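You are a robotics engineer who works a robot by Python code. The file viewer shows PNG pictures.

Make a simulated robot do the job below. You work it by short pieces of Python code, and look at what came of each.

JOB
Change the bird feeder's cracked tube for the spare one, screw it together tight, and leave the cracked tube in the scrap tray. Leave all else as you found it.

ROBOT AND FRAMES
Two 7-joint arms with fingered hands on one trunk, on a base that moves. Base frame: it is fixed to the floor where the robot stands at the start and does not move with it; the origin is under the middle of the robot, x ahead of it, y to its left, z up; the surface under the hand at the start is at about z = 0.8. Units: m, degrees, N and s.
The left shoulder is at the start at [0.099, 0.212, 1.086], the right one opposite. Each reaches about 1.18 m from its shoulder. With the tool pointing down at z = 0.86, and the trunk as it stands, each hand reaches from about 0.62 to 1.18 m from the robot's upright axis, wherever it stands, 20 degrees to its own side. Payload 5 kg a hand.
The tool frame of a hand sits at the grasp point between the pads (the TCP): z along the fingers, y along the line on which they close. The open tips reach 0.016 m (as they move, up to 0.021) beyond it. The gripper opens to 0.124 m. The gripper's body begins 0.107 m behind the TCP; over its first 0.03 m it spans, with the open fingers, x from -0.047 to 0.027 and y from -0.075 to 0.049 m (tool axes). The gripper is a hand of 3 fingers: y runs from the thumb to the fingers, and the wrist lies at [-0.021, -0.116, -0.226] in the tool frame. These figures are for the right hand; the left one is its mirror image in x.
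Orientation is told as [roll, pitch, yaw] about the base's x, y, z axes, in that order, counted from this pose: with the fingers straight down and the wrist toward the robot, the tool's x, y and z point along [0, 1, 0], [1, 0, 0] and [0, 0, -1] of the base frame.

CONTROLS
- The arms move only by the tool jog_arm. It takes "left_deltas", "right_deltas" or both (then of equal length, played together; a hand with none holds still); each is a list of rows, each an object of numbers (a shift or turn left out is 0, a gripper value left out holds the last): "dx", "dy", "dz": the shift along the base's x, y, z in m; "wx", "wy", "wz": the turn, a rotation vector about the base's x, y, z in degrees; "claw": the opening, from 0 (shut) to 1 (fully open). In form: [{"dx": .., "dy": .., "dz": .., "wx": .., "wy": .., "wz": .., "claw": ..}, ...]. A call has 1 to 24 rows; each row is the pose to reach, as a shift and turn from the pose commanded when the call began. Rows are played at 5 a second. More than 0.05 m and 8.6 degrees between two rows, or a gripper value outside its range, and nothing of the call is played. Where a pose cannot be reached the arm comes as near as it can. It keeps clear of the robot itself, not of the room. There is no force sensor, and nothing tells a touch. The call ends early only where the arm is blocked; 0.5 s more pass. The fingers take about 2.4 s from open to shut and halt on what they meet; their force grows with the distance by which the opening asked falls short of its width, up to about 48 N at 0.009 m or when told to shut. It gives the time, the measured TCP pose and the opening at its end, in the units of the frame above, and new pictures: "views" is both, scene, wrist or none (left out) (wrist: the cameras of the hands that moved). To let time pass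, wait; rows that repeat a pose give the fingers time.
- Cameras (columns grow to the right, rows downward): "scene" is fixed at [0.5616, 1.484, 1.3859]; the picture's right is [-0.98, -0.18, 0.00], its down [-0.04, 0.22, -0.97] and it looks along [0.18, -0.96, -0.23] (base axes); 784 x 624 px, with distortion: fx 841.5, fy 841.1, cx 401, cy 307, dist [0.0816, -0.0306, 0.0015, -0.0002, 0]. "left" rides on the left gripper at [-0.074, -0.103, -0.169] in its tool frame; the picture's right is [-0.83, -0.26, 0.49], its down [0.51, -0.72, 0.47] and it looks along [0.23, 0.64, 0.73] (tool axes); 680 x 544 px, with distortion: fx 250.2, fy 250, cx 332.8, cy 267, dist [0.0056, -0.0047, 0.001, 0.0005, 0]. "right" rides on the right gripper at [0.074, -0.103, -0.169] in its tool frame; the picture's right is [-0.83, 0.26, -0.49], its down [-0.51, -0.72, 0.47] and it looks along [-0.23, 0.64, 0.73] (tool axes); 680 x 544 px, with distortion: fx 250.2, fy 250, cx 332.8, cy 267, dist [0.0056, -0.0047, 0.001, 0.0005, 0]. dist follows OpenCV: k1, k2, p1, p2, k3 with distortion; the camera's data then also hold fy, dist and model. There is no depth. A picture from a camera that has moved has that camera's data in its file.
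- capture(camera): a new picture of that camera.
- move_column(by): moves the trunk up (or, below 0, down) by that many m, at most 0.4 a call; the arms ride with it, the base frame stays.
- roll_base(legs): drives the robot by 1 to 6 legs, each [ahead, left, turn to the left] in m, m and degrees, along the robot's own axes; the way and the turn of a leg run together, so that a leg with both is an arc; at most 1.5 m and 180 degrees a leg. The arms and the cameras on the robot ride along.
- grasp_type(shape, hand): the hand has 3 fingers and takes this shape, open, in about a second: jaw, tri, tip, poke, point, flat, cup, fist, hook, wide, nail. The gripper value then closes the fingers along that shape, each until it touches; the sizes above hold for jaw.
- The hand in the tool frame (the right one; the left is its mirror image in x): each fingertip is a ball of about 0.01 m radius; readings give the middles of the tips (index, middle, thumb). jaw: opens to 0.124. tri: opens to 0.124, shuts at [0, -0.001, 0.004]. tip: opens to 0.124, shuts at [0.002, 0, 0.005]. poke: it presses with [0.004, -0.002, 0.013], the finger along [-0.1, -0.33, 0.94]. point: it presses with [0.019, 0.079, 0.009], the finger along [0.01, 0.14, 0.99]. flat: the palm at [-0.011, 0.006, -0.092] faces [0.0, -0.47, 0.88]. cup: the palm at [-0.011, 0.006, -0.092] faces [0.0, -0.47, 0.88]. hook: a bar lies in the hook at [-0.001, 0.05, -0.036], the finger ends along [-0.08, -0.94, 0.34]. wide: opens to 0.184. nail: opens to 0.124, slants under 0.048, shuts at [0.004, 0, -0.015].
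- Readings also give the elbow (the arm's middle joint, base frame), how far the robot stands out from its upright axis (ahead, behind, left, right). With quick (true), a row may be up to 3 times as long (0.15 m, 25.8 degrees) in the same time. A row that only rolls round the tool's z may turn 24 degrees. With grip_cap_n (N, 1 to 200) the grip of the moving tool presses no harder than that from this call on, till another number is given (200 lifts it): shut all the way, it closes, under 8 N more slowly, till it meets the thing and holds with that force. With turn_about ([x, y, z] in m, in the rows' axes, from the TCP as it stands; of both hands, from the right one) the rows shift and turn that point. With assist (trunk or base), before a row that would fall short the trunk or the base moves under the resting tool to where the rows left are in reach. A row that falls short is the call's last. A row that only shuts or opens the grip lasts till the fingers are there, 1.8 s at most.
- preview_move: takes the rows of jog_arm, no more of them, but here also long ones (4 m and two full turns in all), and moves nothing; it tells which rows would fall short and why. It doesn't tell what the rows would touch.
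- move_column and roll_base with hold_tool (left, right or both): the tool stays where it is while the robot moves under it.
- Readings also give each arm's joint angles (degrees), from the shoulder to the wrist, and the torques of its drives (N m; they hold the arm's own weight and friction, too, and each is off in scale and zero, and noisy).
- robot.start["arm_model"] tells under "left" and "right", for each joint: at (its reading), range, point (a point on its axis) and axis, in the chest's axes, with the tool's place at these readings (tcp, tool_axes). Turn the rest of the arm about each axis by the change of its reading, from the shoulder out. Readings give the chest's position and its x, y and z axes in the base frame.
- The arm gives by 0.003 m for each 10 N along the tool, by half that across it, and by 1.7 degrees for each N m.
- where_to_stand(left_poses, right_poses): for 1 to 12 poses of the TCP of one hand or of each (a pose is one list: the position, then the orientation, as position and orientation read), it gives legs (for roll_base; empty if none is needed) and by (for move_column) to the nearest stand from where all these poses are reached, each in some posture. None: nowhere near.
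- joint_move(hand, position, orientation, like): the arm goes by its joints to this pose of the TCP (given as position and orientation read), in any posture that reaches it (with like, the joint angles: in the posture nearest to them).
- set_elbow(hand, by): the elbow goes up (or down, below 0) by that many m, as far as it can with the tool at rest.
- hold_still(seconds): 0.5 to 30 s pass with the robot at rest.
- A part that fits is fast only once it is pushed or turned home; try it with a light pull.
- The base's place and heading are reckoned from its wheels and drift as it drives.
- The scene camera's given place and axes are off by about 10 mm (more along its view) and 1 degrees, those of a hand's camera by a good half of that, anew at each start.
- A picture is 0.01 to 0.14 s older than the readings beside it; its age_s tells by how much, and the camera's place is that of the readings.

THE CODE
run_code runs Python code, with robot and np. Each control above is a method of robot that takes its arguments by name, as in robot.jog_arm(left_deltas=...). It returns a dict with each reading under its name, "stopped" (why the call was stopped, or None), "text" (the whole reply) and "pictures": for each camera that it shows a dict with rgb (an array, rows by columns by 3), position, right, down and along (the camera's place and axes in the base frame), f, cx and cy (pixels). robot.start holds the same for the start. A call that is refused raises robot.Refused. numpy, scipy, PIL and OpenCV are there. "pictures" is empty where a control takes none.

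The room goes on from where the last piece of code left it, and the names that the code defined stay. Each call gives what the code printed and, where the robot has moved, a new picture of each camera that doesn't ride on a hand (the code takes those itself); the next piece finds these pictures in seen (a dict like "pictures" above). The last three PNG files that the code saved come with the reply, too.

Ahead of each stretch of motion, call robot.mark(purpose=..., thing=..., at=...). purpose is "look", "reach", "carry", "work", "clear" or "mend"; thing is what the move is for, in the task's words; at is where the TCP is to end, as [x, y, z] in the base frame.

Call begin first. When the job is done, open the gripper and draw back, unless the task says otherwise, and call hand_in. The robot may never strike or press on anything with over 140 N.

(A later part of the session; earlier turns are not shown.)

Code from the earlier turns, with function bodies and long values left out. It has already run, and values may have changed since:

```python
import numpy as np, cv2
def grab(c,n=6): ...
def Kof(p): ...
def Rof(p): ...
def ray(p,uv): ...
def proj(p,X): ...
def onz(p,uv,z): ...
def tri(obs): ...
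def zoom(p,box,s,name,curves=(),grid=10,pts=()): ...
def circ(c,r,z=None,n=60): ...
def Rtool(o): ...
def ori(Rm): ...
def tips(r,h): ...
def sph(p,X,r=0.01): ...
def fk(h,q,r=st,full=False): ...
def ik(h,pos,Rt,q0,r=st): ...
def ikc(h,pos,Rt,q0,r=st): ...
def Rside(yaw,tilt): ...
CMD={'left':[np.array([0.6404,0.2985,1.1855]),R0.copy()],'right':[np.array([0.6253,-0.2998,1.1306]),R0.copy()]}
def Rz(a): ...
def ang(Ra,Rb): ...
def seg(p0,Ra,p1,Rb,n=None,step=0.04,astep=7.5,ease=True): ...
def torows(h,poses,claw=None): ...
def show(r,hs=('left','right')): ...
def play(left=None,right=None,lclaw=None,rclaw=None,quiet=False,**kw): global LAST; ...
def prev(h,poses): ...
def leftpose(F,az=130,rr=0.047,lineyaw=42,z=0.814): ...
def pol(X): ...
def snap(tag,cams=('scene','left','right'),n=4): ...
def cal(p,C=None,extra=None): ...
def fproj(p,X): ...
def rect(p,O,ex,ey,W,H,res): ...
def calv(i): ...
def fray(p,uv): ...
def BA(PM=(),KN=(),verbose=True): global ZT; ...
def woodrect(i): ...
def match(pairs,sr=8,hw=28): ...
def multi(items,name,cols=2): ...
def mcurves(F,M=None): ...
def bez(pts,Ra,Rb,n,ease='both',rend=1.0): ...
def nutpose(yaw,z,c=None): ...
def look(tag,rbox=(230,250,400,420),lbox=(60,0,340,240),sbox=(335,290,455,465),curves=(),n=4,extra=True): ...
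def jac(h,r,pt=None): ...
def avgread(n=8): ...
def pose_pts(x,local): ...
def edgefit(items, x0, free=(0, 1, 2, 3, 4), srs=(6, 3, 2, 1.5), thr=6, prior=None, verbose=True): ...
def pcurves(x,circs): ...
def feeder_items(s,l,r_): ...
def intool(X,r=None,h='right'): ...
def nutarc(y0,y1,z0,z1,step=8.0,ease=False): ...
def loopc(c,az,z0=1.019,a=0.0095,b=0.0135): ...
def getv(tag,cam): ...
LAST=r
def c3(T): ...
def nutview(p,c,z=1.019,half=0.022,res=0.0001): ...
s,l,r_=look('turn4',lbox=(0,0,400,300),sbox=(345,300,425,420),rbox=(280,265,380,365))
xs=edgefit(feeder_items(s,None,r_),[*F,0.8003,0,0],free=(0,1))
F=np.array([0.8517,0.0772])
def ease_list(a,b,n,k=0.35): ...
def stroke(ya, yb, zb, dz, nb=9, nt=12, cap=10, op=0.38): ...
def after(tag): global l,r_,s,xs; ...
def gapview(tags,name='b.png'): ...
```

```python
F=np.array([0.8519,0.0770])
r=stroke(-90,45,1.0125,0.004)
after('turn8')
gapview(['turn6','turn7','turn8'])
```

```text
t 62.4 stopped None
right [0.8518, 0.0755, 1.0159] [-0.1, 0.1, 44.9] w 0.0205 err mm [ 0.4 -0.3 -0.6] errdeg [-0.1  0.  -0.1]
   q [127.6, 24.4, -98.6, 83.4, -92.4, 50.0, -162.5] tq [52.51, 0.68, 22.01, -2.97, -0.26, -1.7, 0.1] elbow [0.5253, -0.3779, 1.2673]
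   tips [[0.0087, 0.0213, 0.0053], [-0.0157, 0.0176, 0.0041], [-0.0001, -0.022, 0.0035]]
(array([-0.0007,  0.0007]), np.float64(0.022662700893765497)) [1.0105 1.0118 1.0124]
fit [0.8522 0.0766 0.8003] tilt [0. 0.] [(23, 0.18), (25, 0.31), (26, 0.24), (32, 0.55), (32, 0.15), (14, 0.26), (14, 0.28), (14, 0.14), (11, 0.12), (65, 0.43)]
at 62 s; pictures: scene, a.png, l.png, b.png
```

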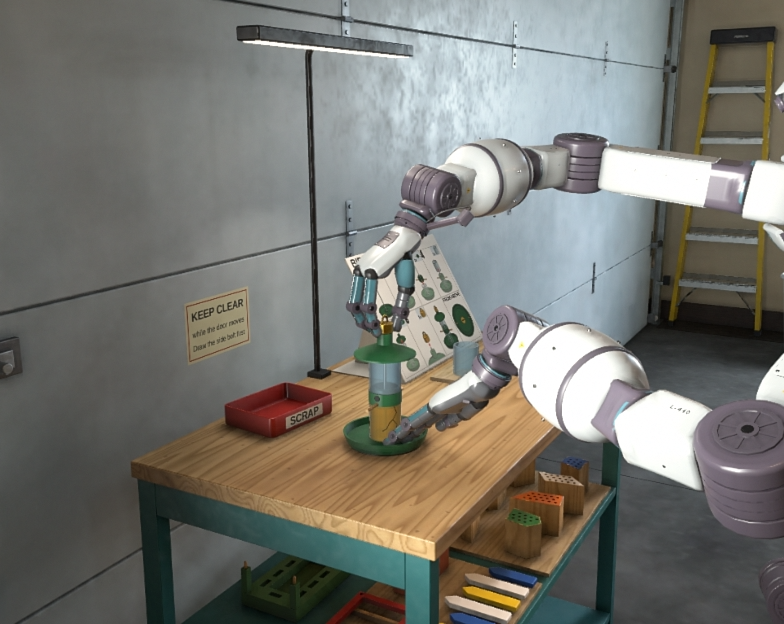

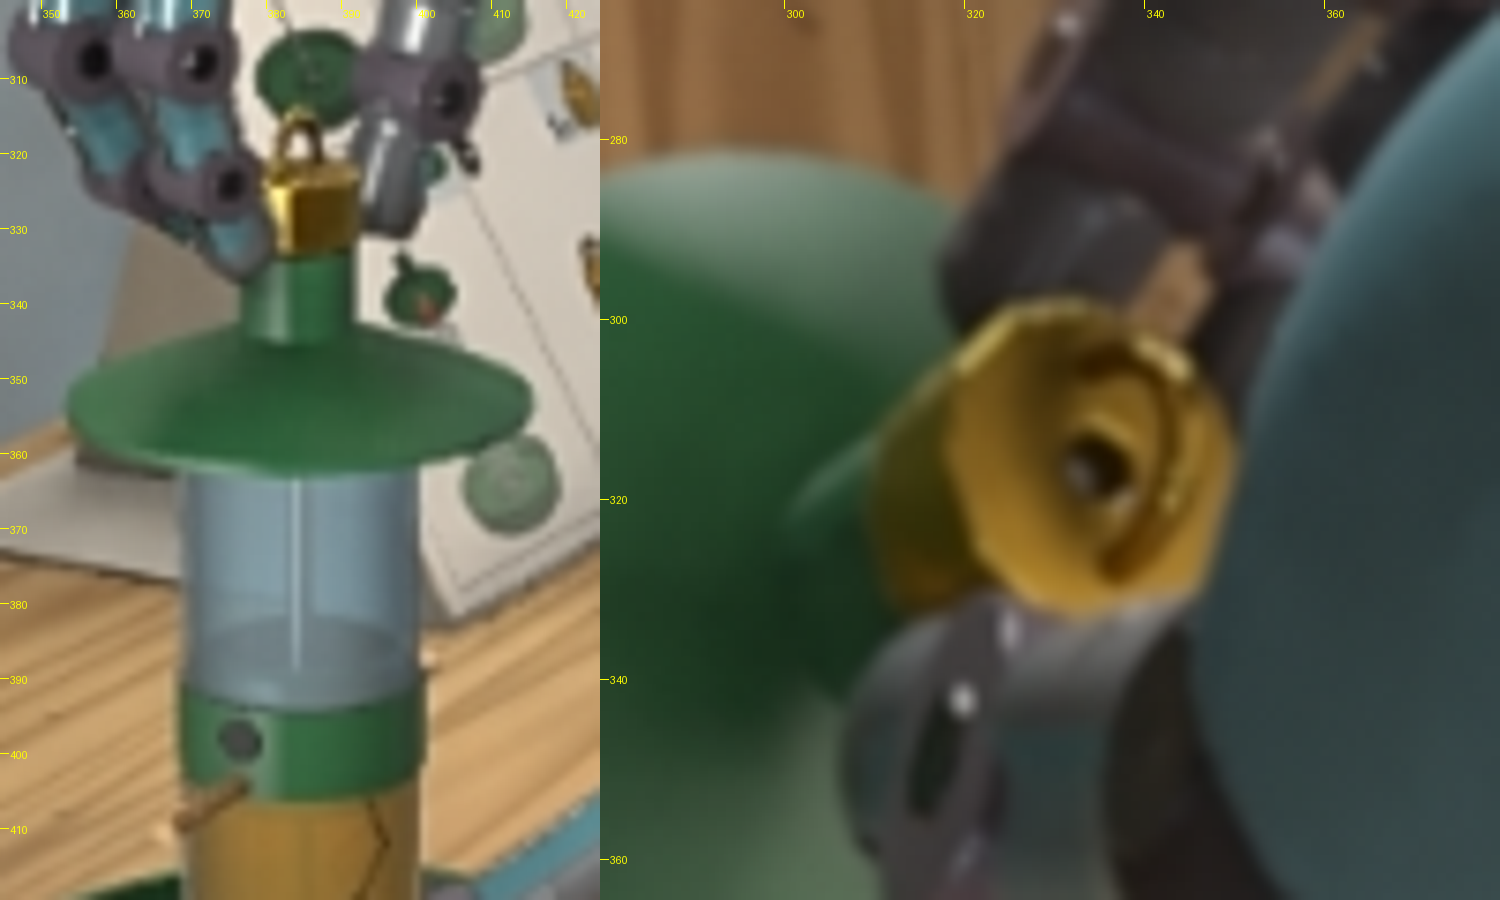

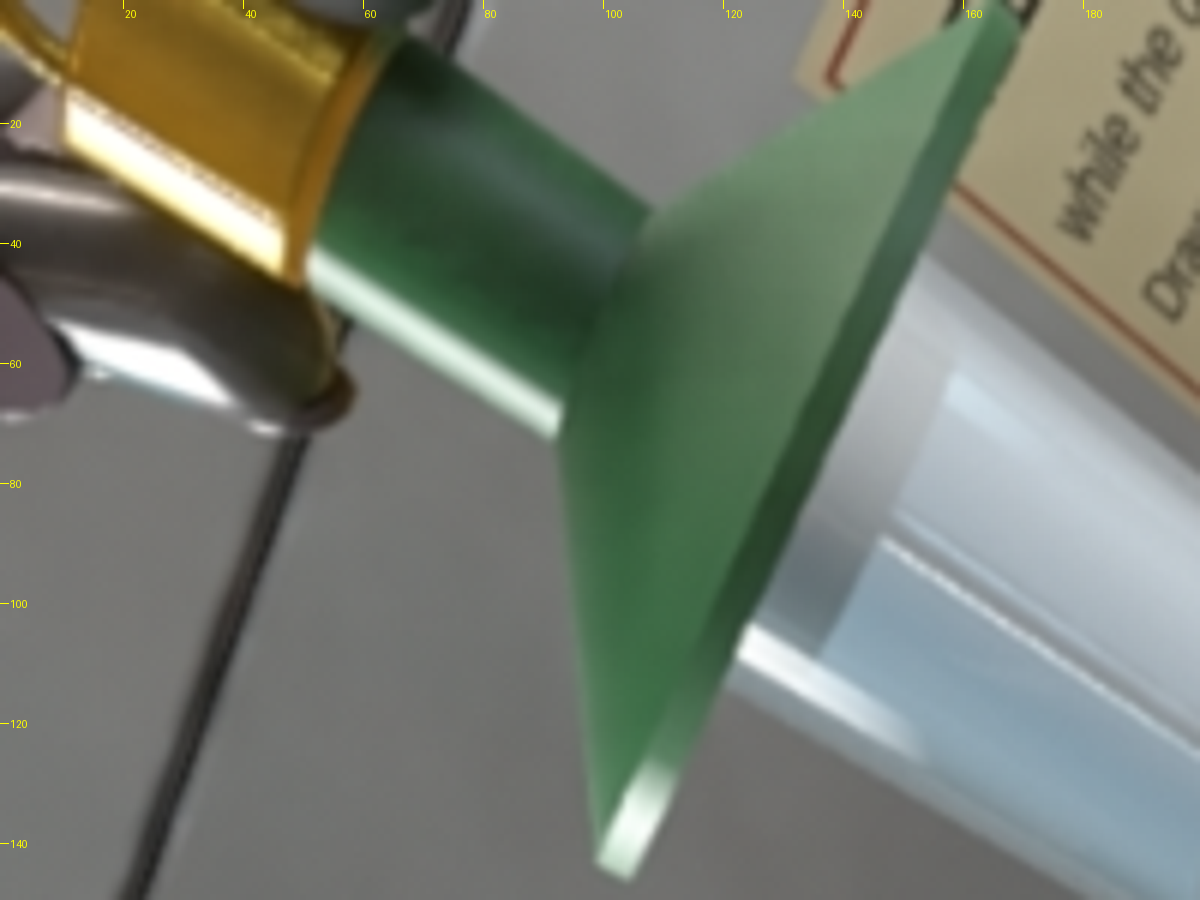

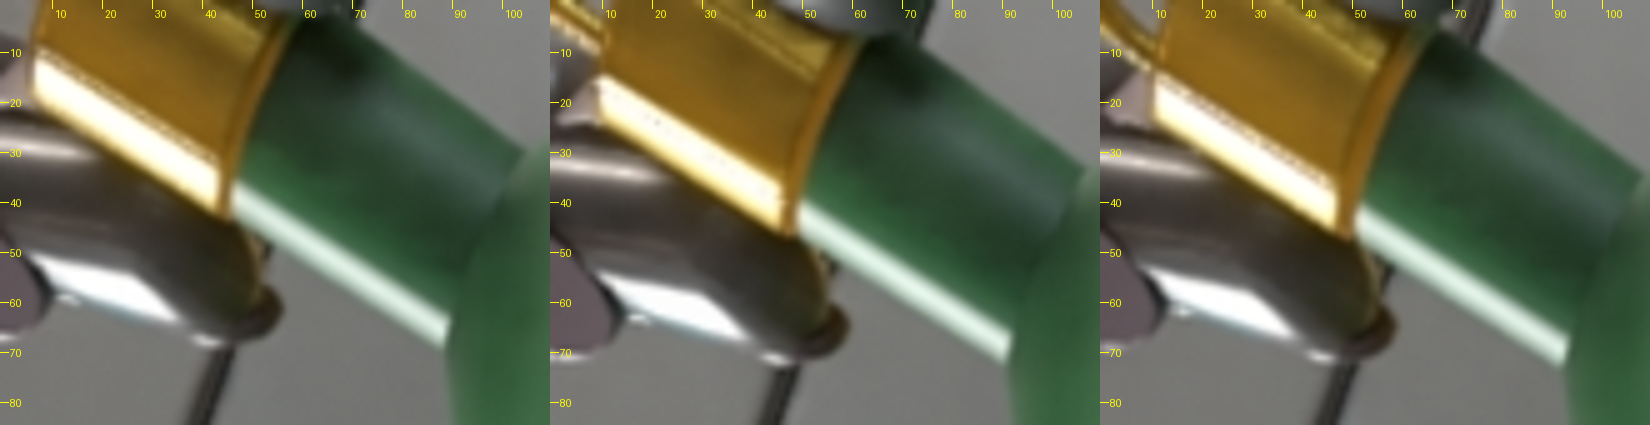

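```python
F=np.array([0.8521,0.0769])
r=stroke(-90,45,1.0125,0.004)
after('turn9')
gapview(['turn7','turn8','turn9'])
```

```text
t 69.5 stopped None
right [0.8518, 0.0758, 1.0159] [-0.5, -0.3, 45.1] w 0.0216 err mm [ 0.2  0.1 -0.6] errdeg [-0.1 -0.6  0.1]
   q [126.8, 24.5, -98.0, 83.7, -93.6, 50.1, -162.5] tq [52.04, 1.36, 22.43, -4.25, -0.7, -2.06, 0.0] elbow [0.5217, -0.3771, 1.265]
   tips [[0.0089, 0.0206, 0.0052], [-0.0155, 0.0173, 0.0033], [-0.0001, -0.0227, 0.003]]
(array([-0.0007,  0.    ]), np.float64(0.0227272696495091)) [1.0107 1.0128 1.0128]
fit [0.8525 0.077  0.8003] tilt [0. 0.] [(23, 0.15), (25, 0.21), (25, 0.33), (31, 0.66), (33, 0.11), (14, 0.19), (14, 0.15), (14, 0.3), (13, 0.12), (58, 0.33)]
at 70 s; pictures: scene, a.png, l.png, b.png
```

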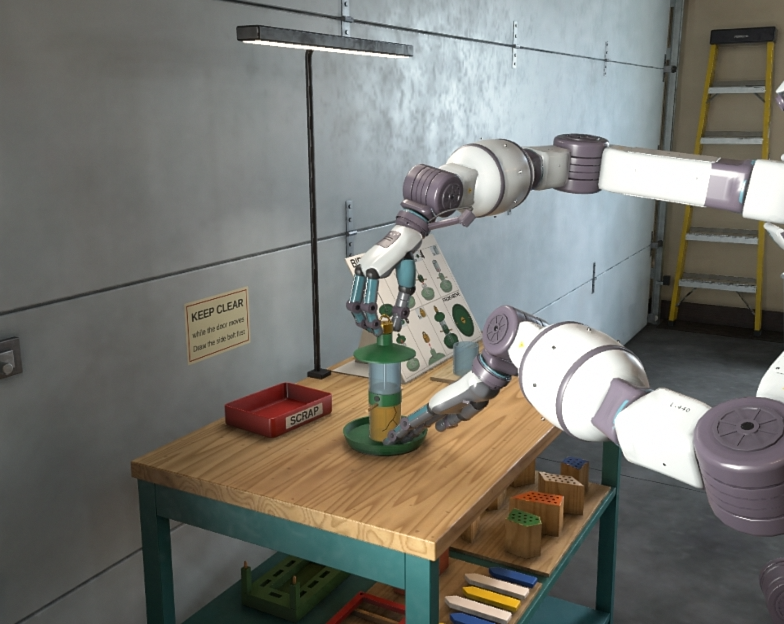

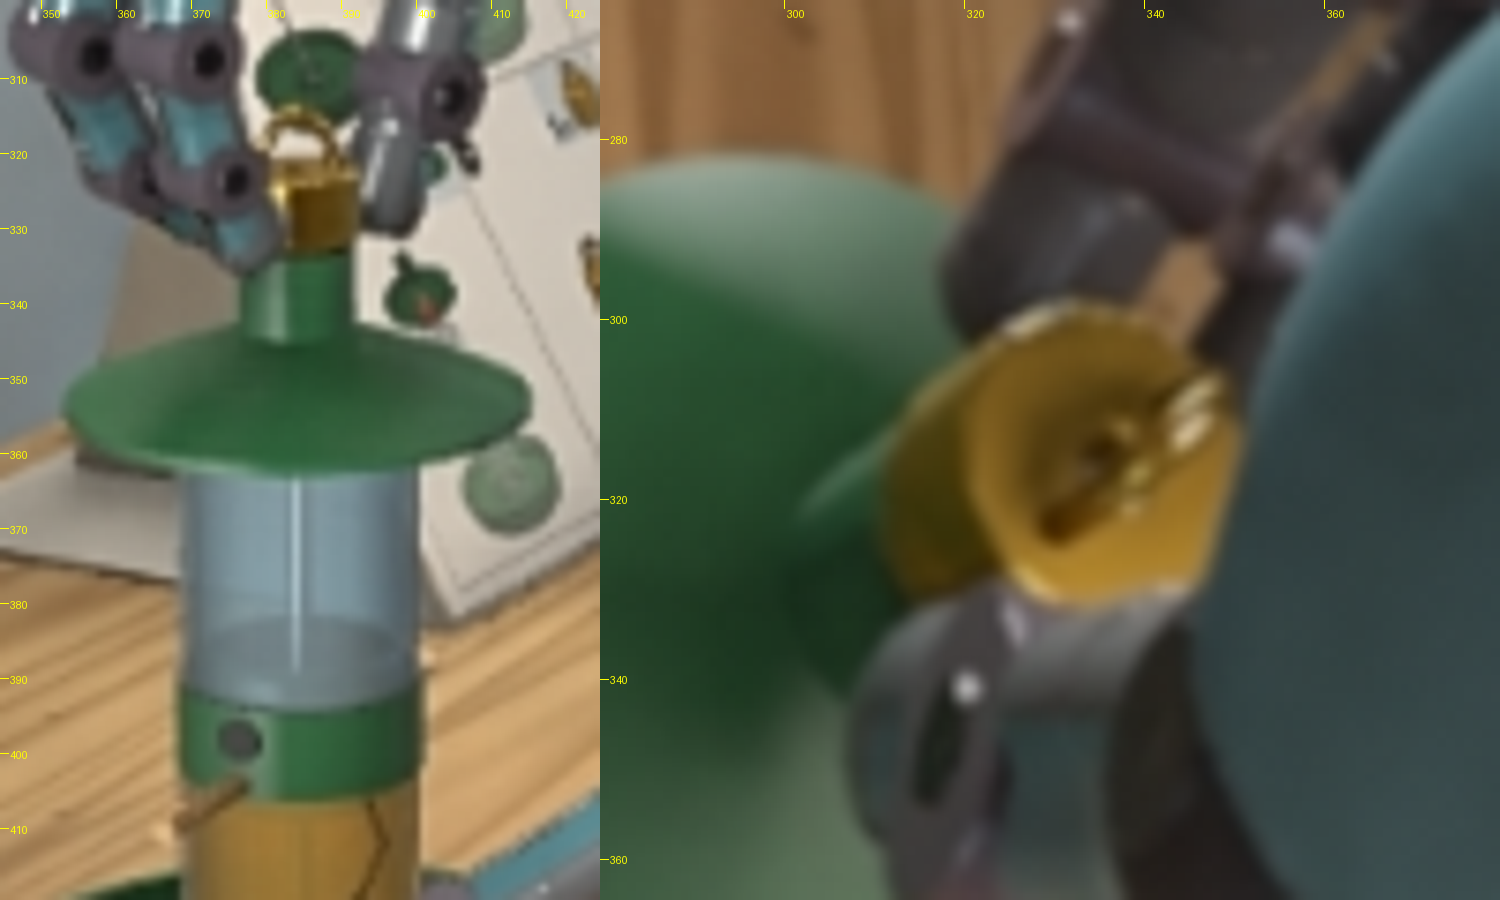

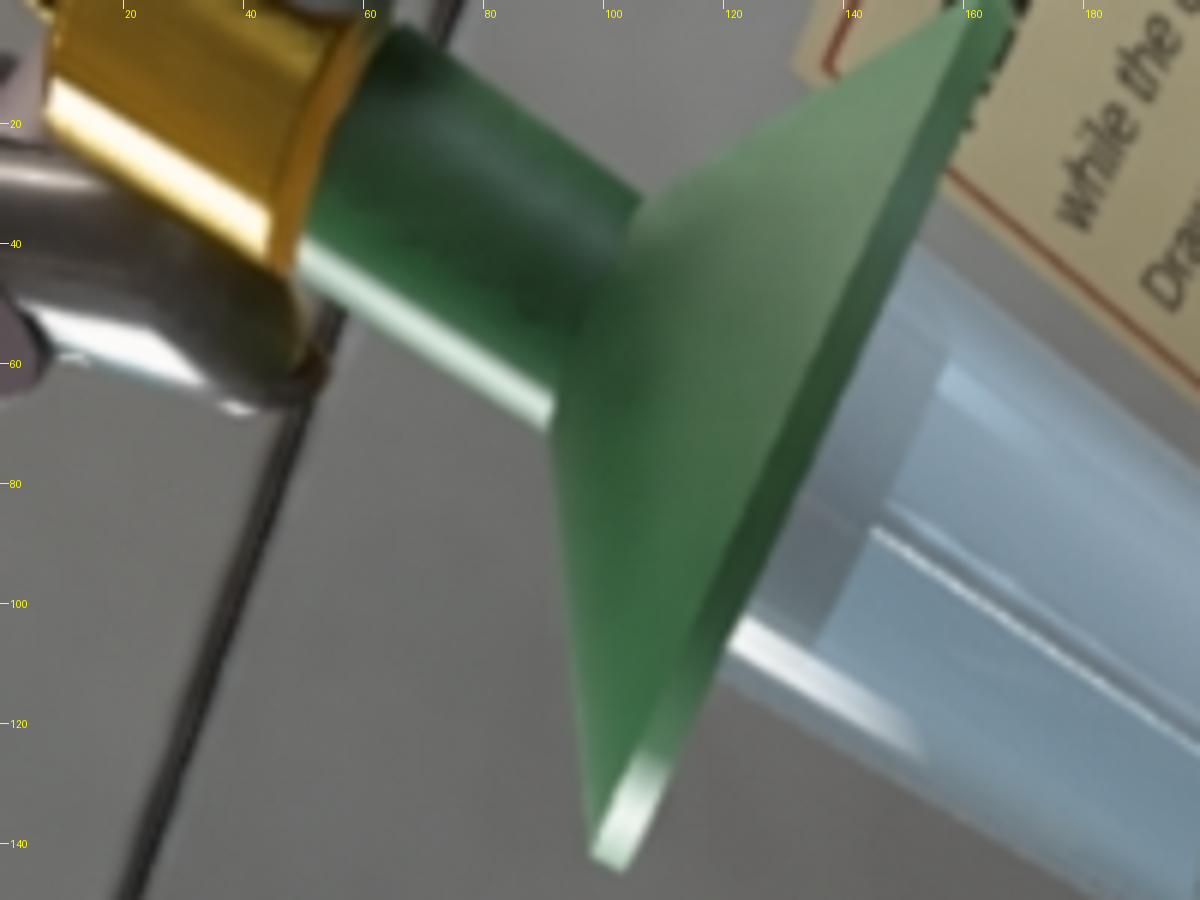

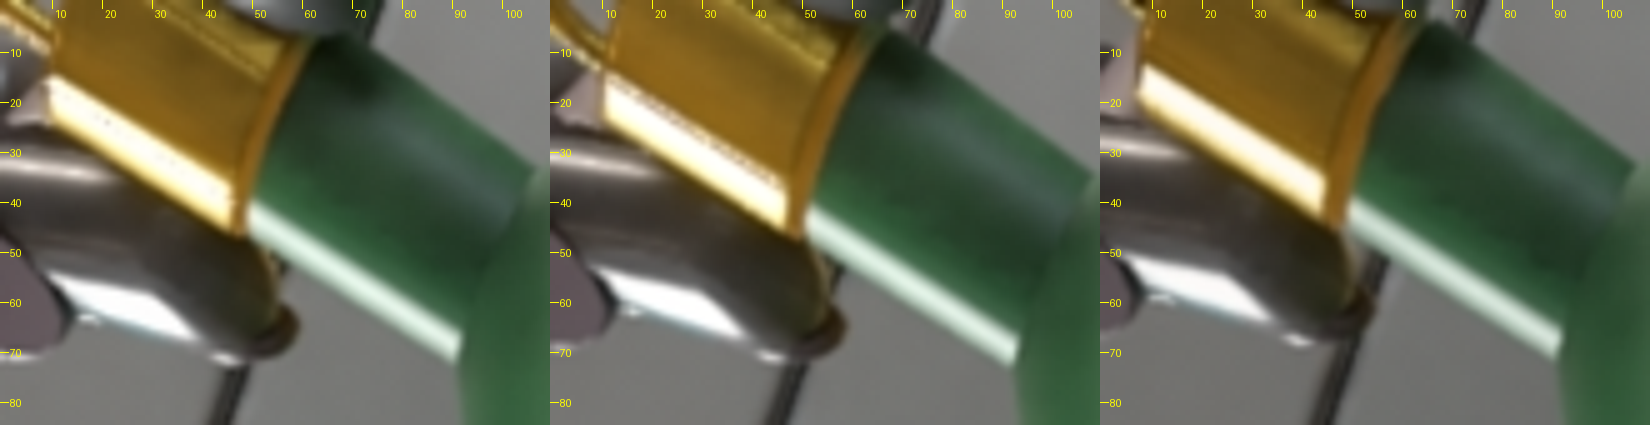

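```python
F=np.array([0.8524,0.0769])
r=stroke(-90,45,1.013,0.004)
after('turn10')
gapview(['turn8','turn9','turn10'])
```

```text
t 76.7 stopped None
right [0.852, 0.0755, 1.0163] [-0.4, -0.2, 45.1] w 0.0219 err mm [ 0.1 -0.2 -0.7] errdeg [-0.1 -0.4  0.1]
   q [127.1, 24.4, -98.9, 83.6, -93.0, 49.5, -162.5] tq [50.63, 1.05, 20.93, -4.24, -0.59, -1.98, -0.07] elbow [0.5228, -0.3754, 1.2687]
   tips [[0.0095, 0.0219, 0.0039], [-0.0155, 0.0173, 0.0033], [-0.0003, -0.0212, 0.0043]]
(array([0.0004, 0.0013]), np.float64(0.022522803665909825)) [1.0124 1.0132 1.0119]
fit [0.8532 0.0774 0.8003] tilt [0. 0.] [(24, 0.2), (25, 0.18), (26, 0.33), (30, 0.69), (34, 0.13), (14, 0.05), (14, 0.16), (14, 0.14), (12, 0.32), (61, 0.52)]
at 77 s; pictures: scene, a.png, l.png, b.png
```

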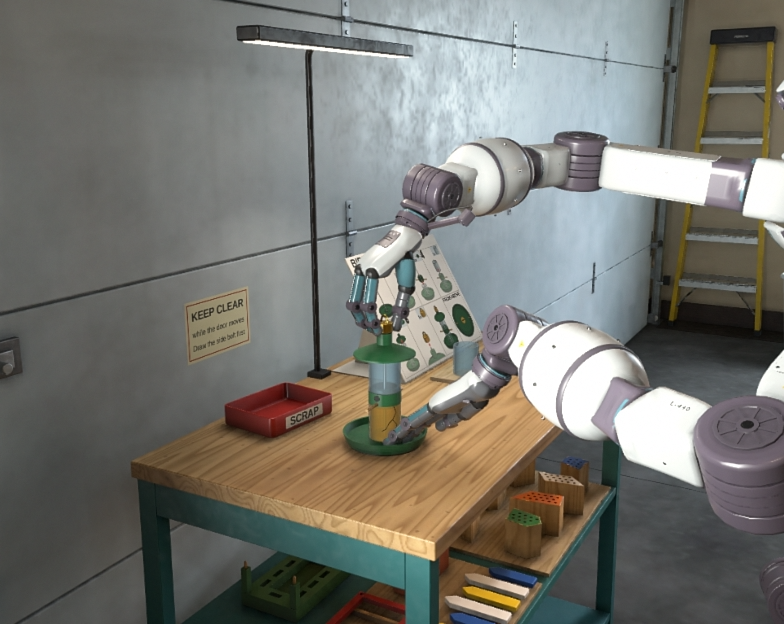

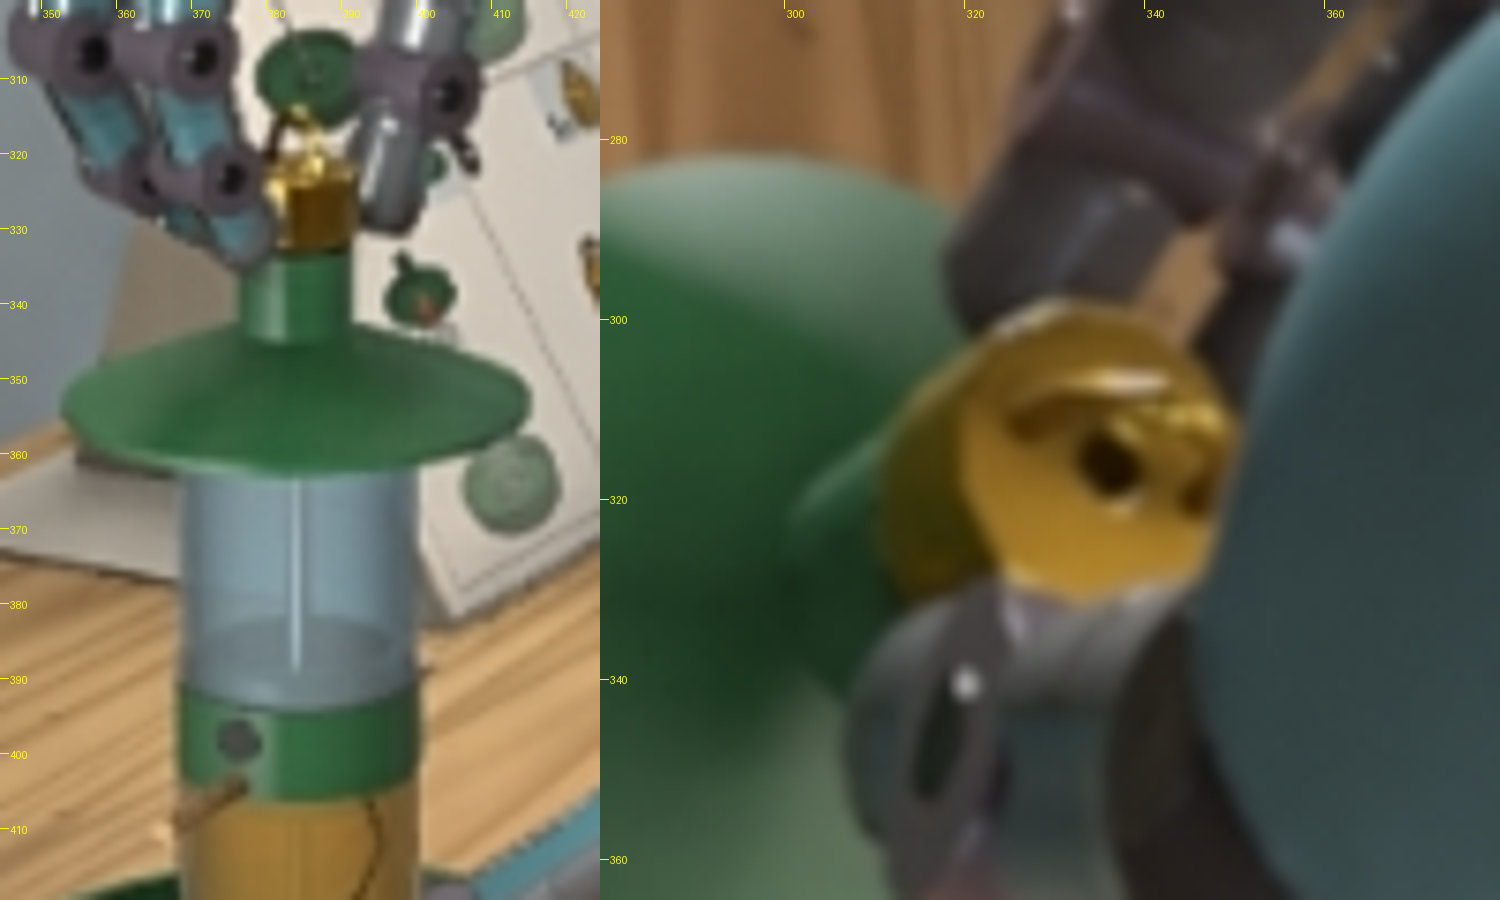

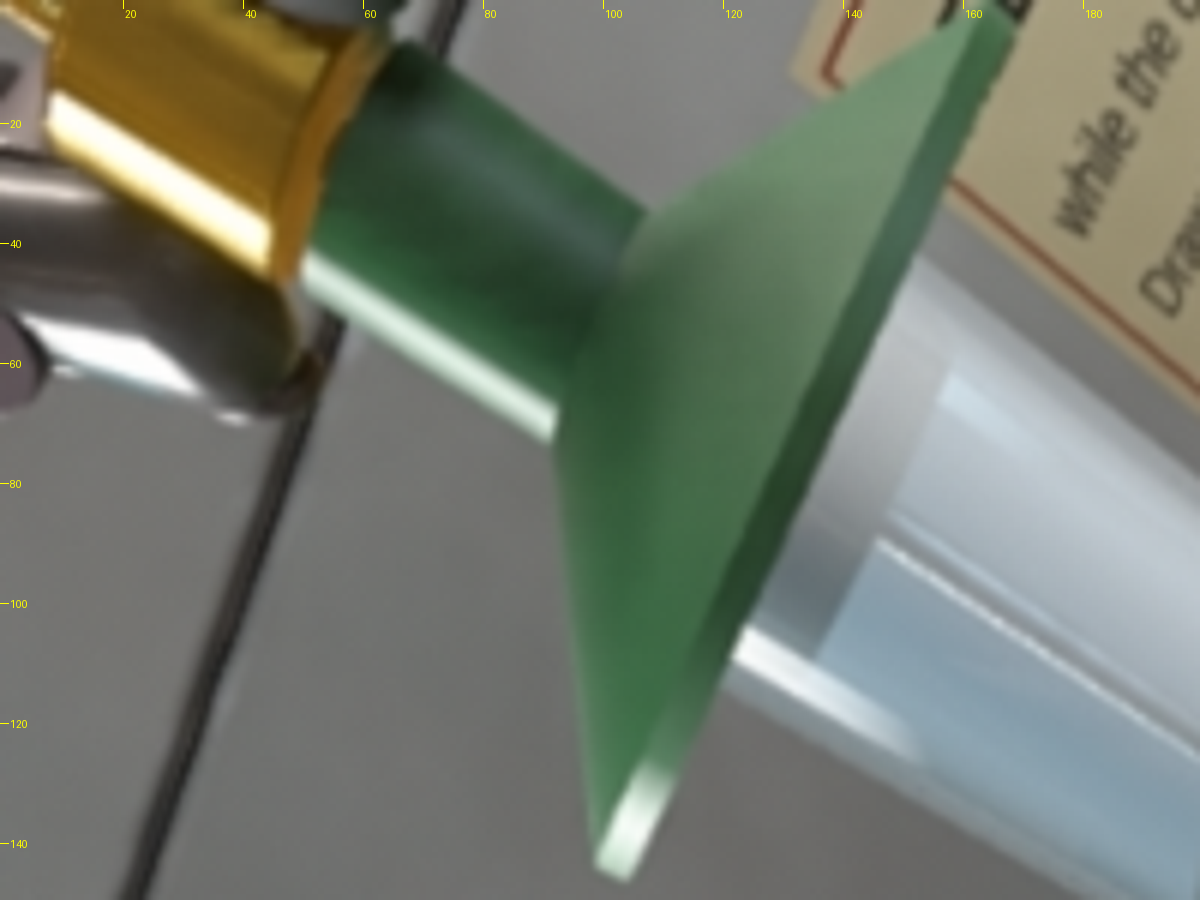

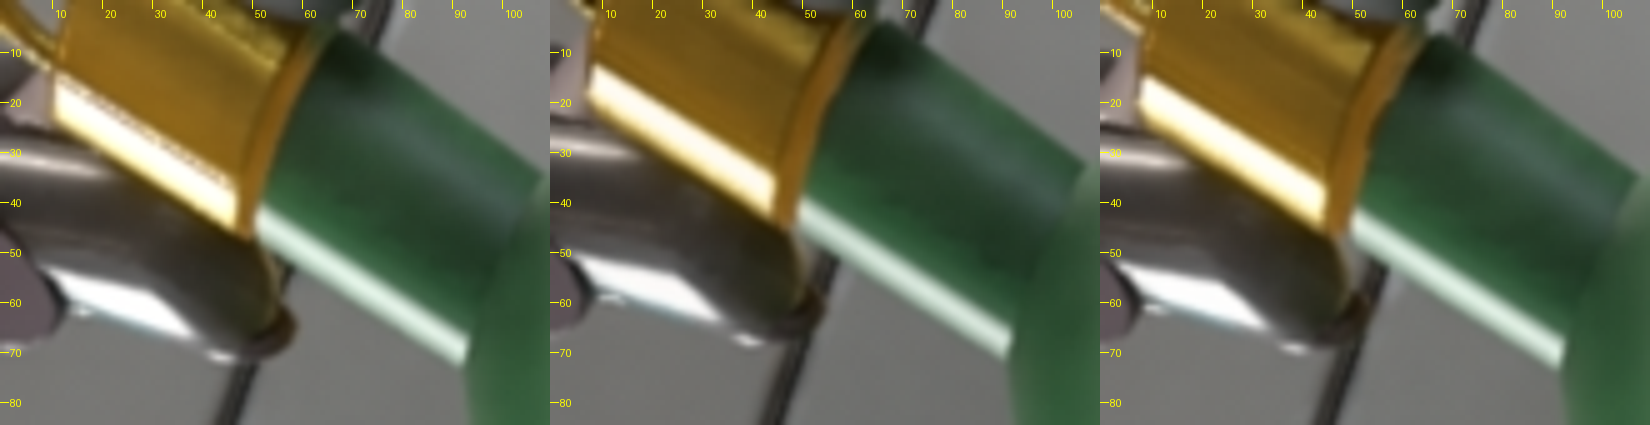

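```python
F=np.array([0.8529,0.0771])
r=stroke(-90,45,1.0135,0.004); show(r,['left'])
after('turn11')
gapview(['turn9','turn10','turn11'])
```

```text
t 83.5 stopped None
right [0.8523, 0.0756, 1.016] [-0.3, -0.1, 45.2] w 0.0221 err mm [-0.1 -0.3 -1.5] errdeg [-0.1 -0.3  0.2]
   q [126.4, 24.4, -97.5, 83.4, -93.4, 50.5, -162.9] tq [51.9, 1.23, 22.35, -4.36, -0.71, -2.19, -0.04] elbow [0.5258, -0.3767, 1.2638]
   tips [[0.0092, 0.0214, 0.0044], [-0.0152, 0.0184, 0.0053], [-0.0002, -0.0214, 0.0032]]
t 83.5 stopped None
left [0.7149, 0.1801, 0.8037] [13.1, 5.8, -28.4] w 0.1188 err mm [ 3.1 -2.8 12.3] errdeg [-2.2 -4.2 -0.3]
   q [78.1, 47.8, -60.3, 112.6, 39.8, -74.3, 24.7] tq [18.04, 13.29, 4.3, 0.39, 2.19, -2.72, -0.48] elbow [0.3514, 0.5439, 0.9989]
   tips [[-0.0165, 0.1184, -0.0299], [0.0149, 0.1314, -0.0236], [-0.0508, 0.0693, -0.058]]
(array([-0.0007,  0.0011]), np.float64(0.022546035090452235)) [1.0116 1.0108 1.0128]
fit [0.8533 0.0774 0.8003] tilt [0. 0.] [(24, 0.12), (25, 0.2), (26, 0.42), (29, 0.68), (34, 0.14), (14, 0.04), (14, 0.08), (14, 0.1), (11, 0.1), (64, 0.34)]
at 84 s; pictures: scene, a.png, l.png, b.png
```

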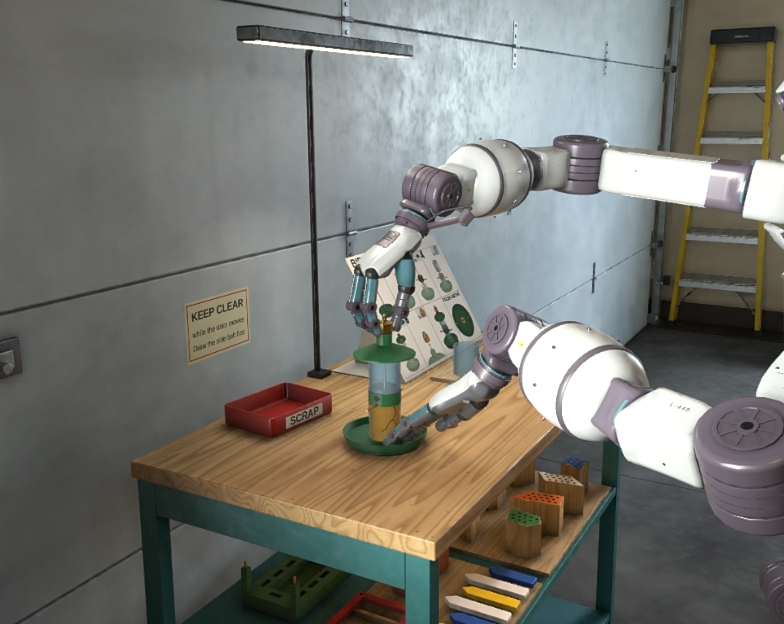

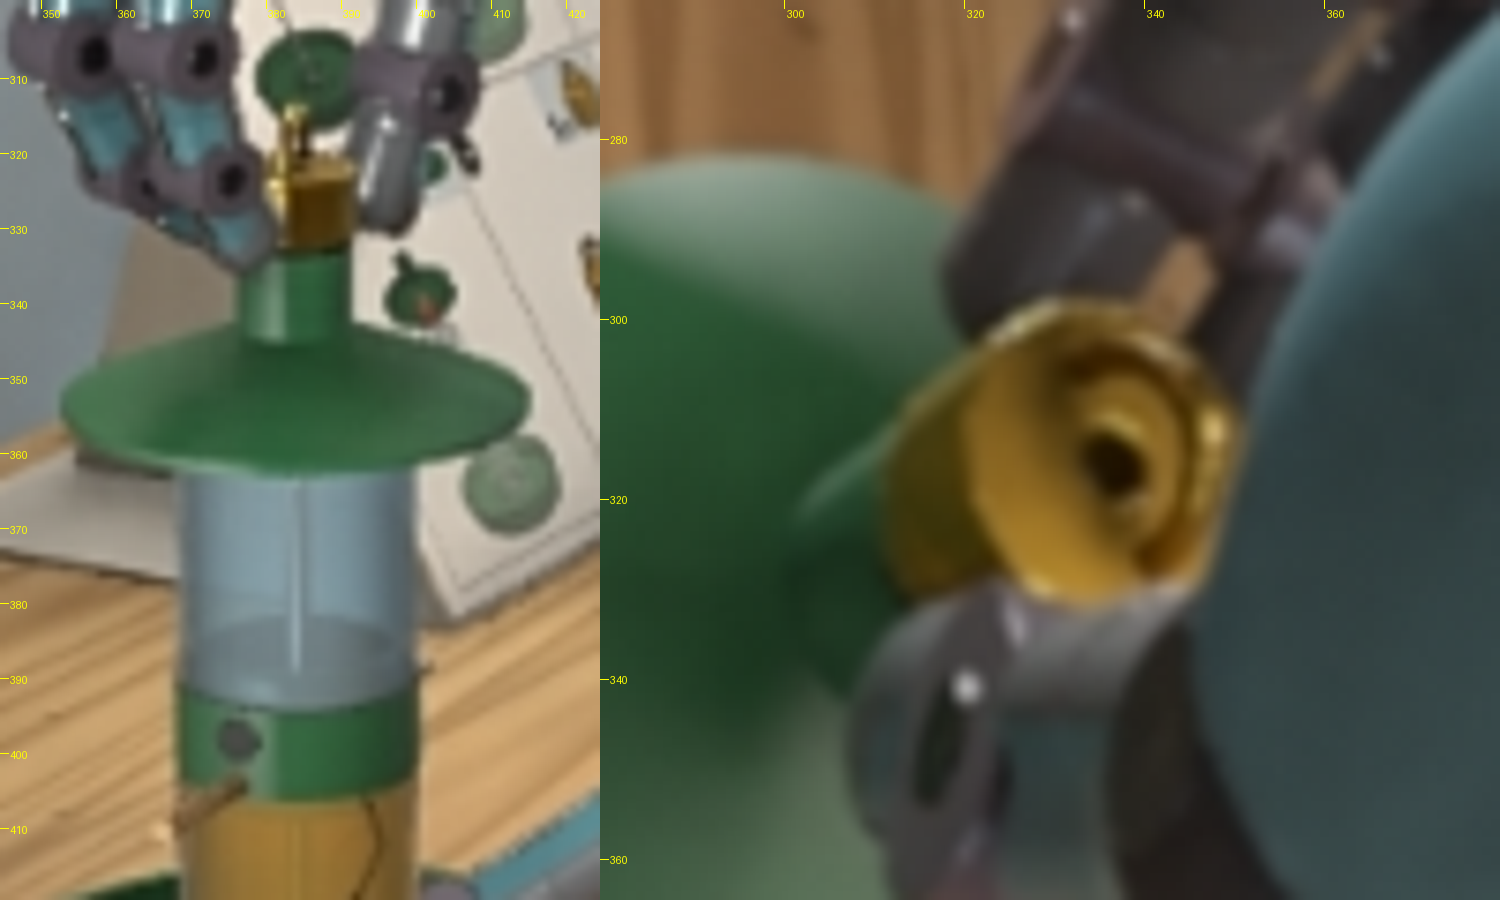

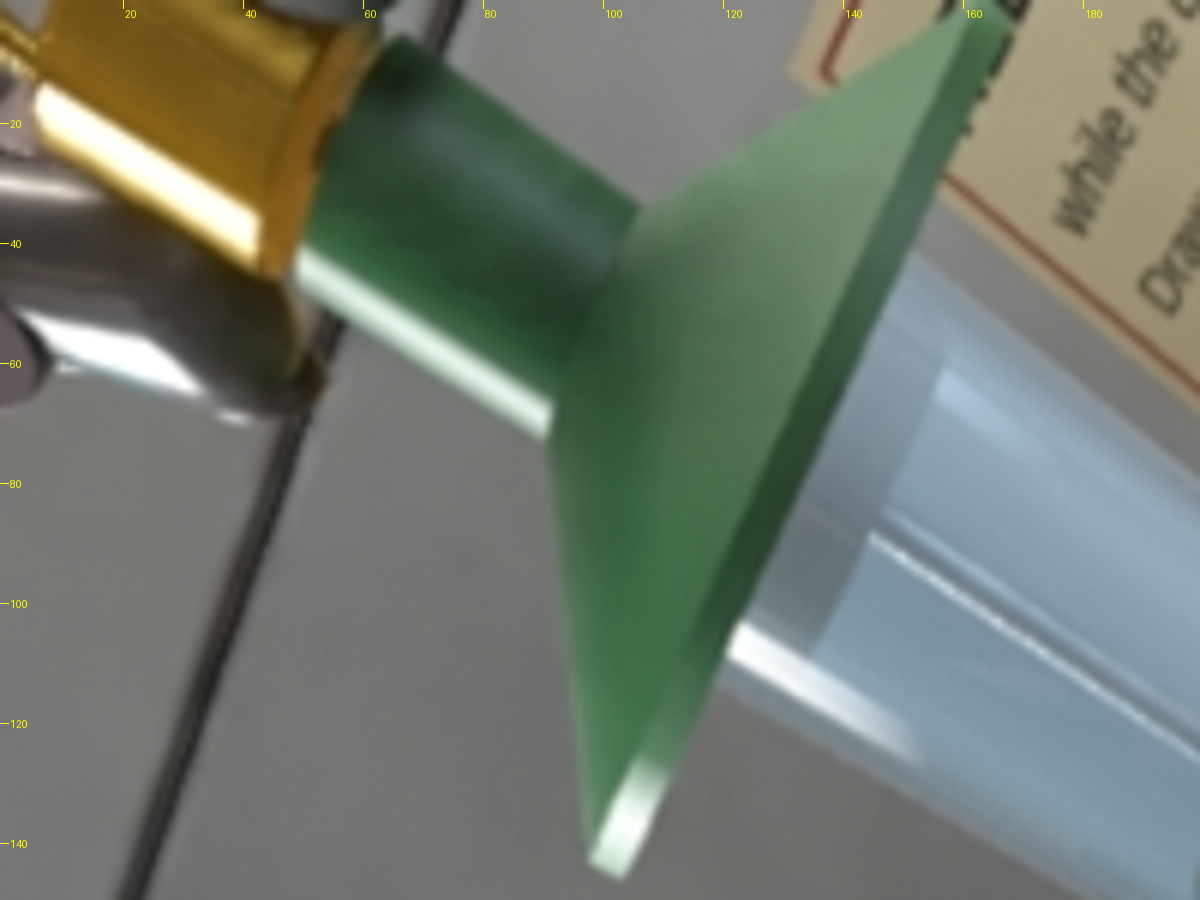

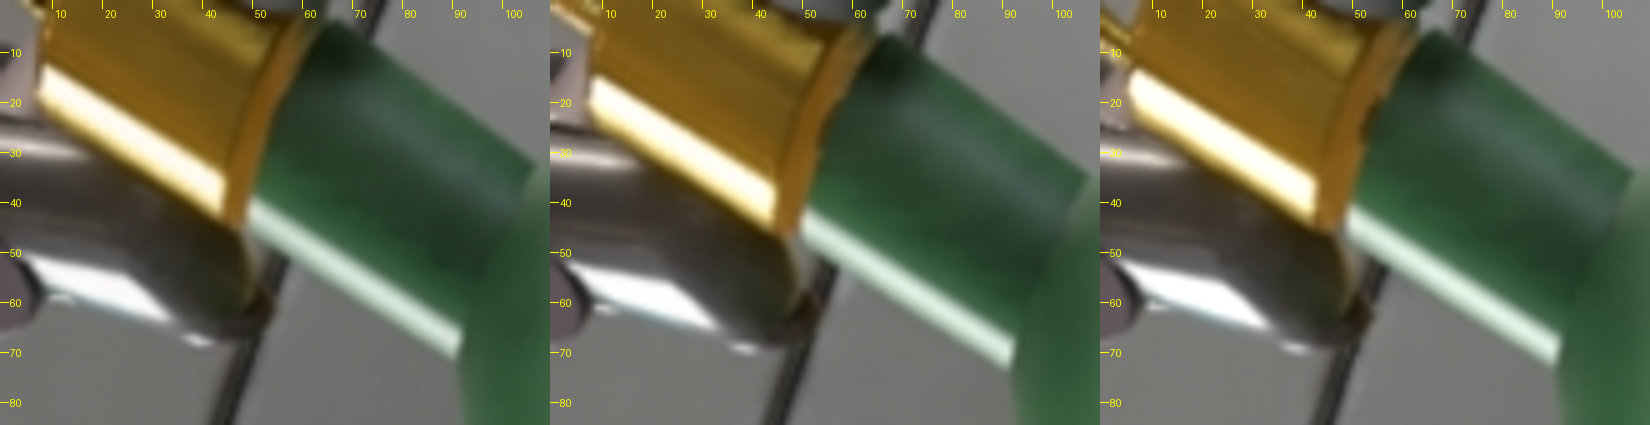

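```python
def gap(p):
    im=p['rgb'][:90,:120].astype(int); v,u=np.mgrid[:90,:120]
    ax=np.array([0.83,0.557]); t=u*ax[0]+v*ax[1]; w=-u*ax[1]+v*ax[0]
    gold=(im[...,0]>225)&(im[...,0]>=im[...,1])&(im[...,1]>190)&(w>-2)&(w<16)&(t<80)
    neck=(im[...,1]>170)&(im[...,1]>im[...,0]+4)&(w>-2)&(w<16)
    if gold.sum()<10 or neck.sum()<10: return np.nan
    return (np.percentile(t[neck],99)-np.percentile(t[gold],99)-51.5)/2.7
print([(t,round(gap(getv(t,'left')),2)) for t in ['turn3','turn4','turn5','turn6','turn7','turn8','turn9','turn10','turn11']])
NT=11
def unscrew_more(nmax):
    global NT,F
    for k in range(nmax):
        g0=gap(getv(f'turn{NT}','left'))
        F=0.5*(F+xs[:2])
        r=stroke(-90,45,1.0112+g0/1000,0.004); NT+=1
        after(f'turn{NT}'); g1=gap(l); print('gap',round(g0,2),'->',round(g1,2))
        ez=r['right_position'][2]-CMD['right'][0][2]
        if r['stopped'] or not(0.0<g1-g0<0.8) or abs(ez)>0.0035 or np.linalg.norm(xs[:2]-F)>0.002: break
    gapview([f'turn{NT-2}',f'turn{NT-1}',f'turn{NT}'])
unscrew_more(2)
```

```text
[('turn3', np.float64(-0.03)), ('turn4', np.float64(0.15)), ('turn5', np.float64(0.25)), ('turn6', np.float64(0.75)), ('turn7', np.float64(0.66)), ('turn8', np.float64(0.84)), ('turn9', np.float64(1.57)), ('turn10', np.float64(1.73)), ('turn11', np.float64(1.98))]
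t 90.8 stopped None
right [0.8522, 0.0765, 1.018] [-0.2, -0.2, 45.2] w 0.0216 err mm [-0.4  0.5  0.8] errdeg [ 0.  -0.3  0.2]
   q [126.4, 24.4, -97.9, 83.3, -93.0, 50.1, -163.0] tq [49.65, 0.92, 20.54, -3.83, -0.68, -1.62, -0.12] elbow [0.5247, -0.3803, 1.2683]
   tips [[0.01, 0.0198, 0.0047], [-0.0164, 0.0177, 0.0036], [0.0007, -0.0217, 0.0038]]
(array([-0.0018,  0.0006]), np.float64(0.02247823765948287)) [1.0133 1.0145 1.0141]
fit [0.8535 0.0767 0.8003] tilt [0. 0.] [(24, 0.21), (25, 0.28), (26, 0.27), (31, 0.66), (34, 0.14), (14, 0.04), (14, 0.11), (14, 0.07), (12, 0.16), (62, 0.3)]
gap 1.98 -> 2.16
t 98.0 stopped None
right [0.8544, 0.0758, 1.017] [-0.1, -0.2, 45.1] w 0.0221 err mm [ 1.6  0.  -0.4] errdeg [ 0.1 -0.2  0.1]
   q [125.8, 24.4, -97.5, 82.9, -93.2, 50.2, -163.3] tq [52.61, -0.8, 22.04, -2.34, -0.75, -2.13, 0.25] elbow [0.5254, -0.3771, 1.2657]
   tips [[0.0088, 0.0227, 0.0053], [-0.0142, 0.0154, 0.0052], [0.0011, -0.0218, 0.0031]]
(array([0.0031, 0.0008]), np.float64(0.0226583848929406)) [1.0118 1.0119 1.0138]
fit [0.8538 0.0769 0.8003] tilt [0. 0.] [(23, 0.21), (25, 0.24), (26, 0.24), (32, 0.65), (34, 0.17), (14, 0.08), (14, 0.07), (14, 0.08), (13, 0.12), (63, 0.26)]
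gap 2.16 -> 2.4
at 98 s; pictures: scene, a.png, l.png, b.png
```

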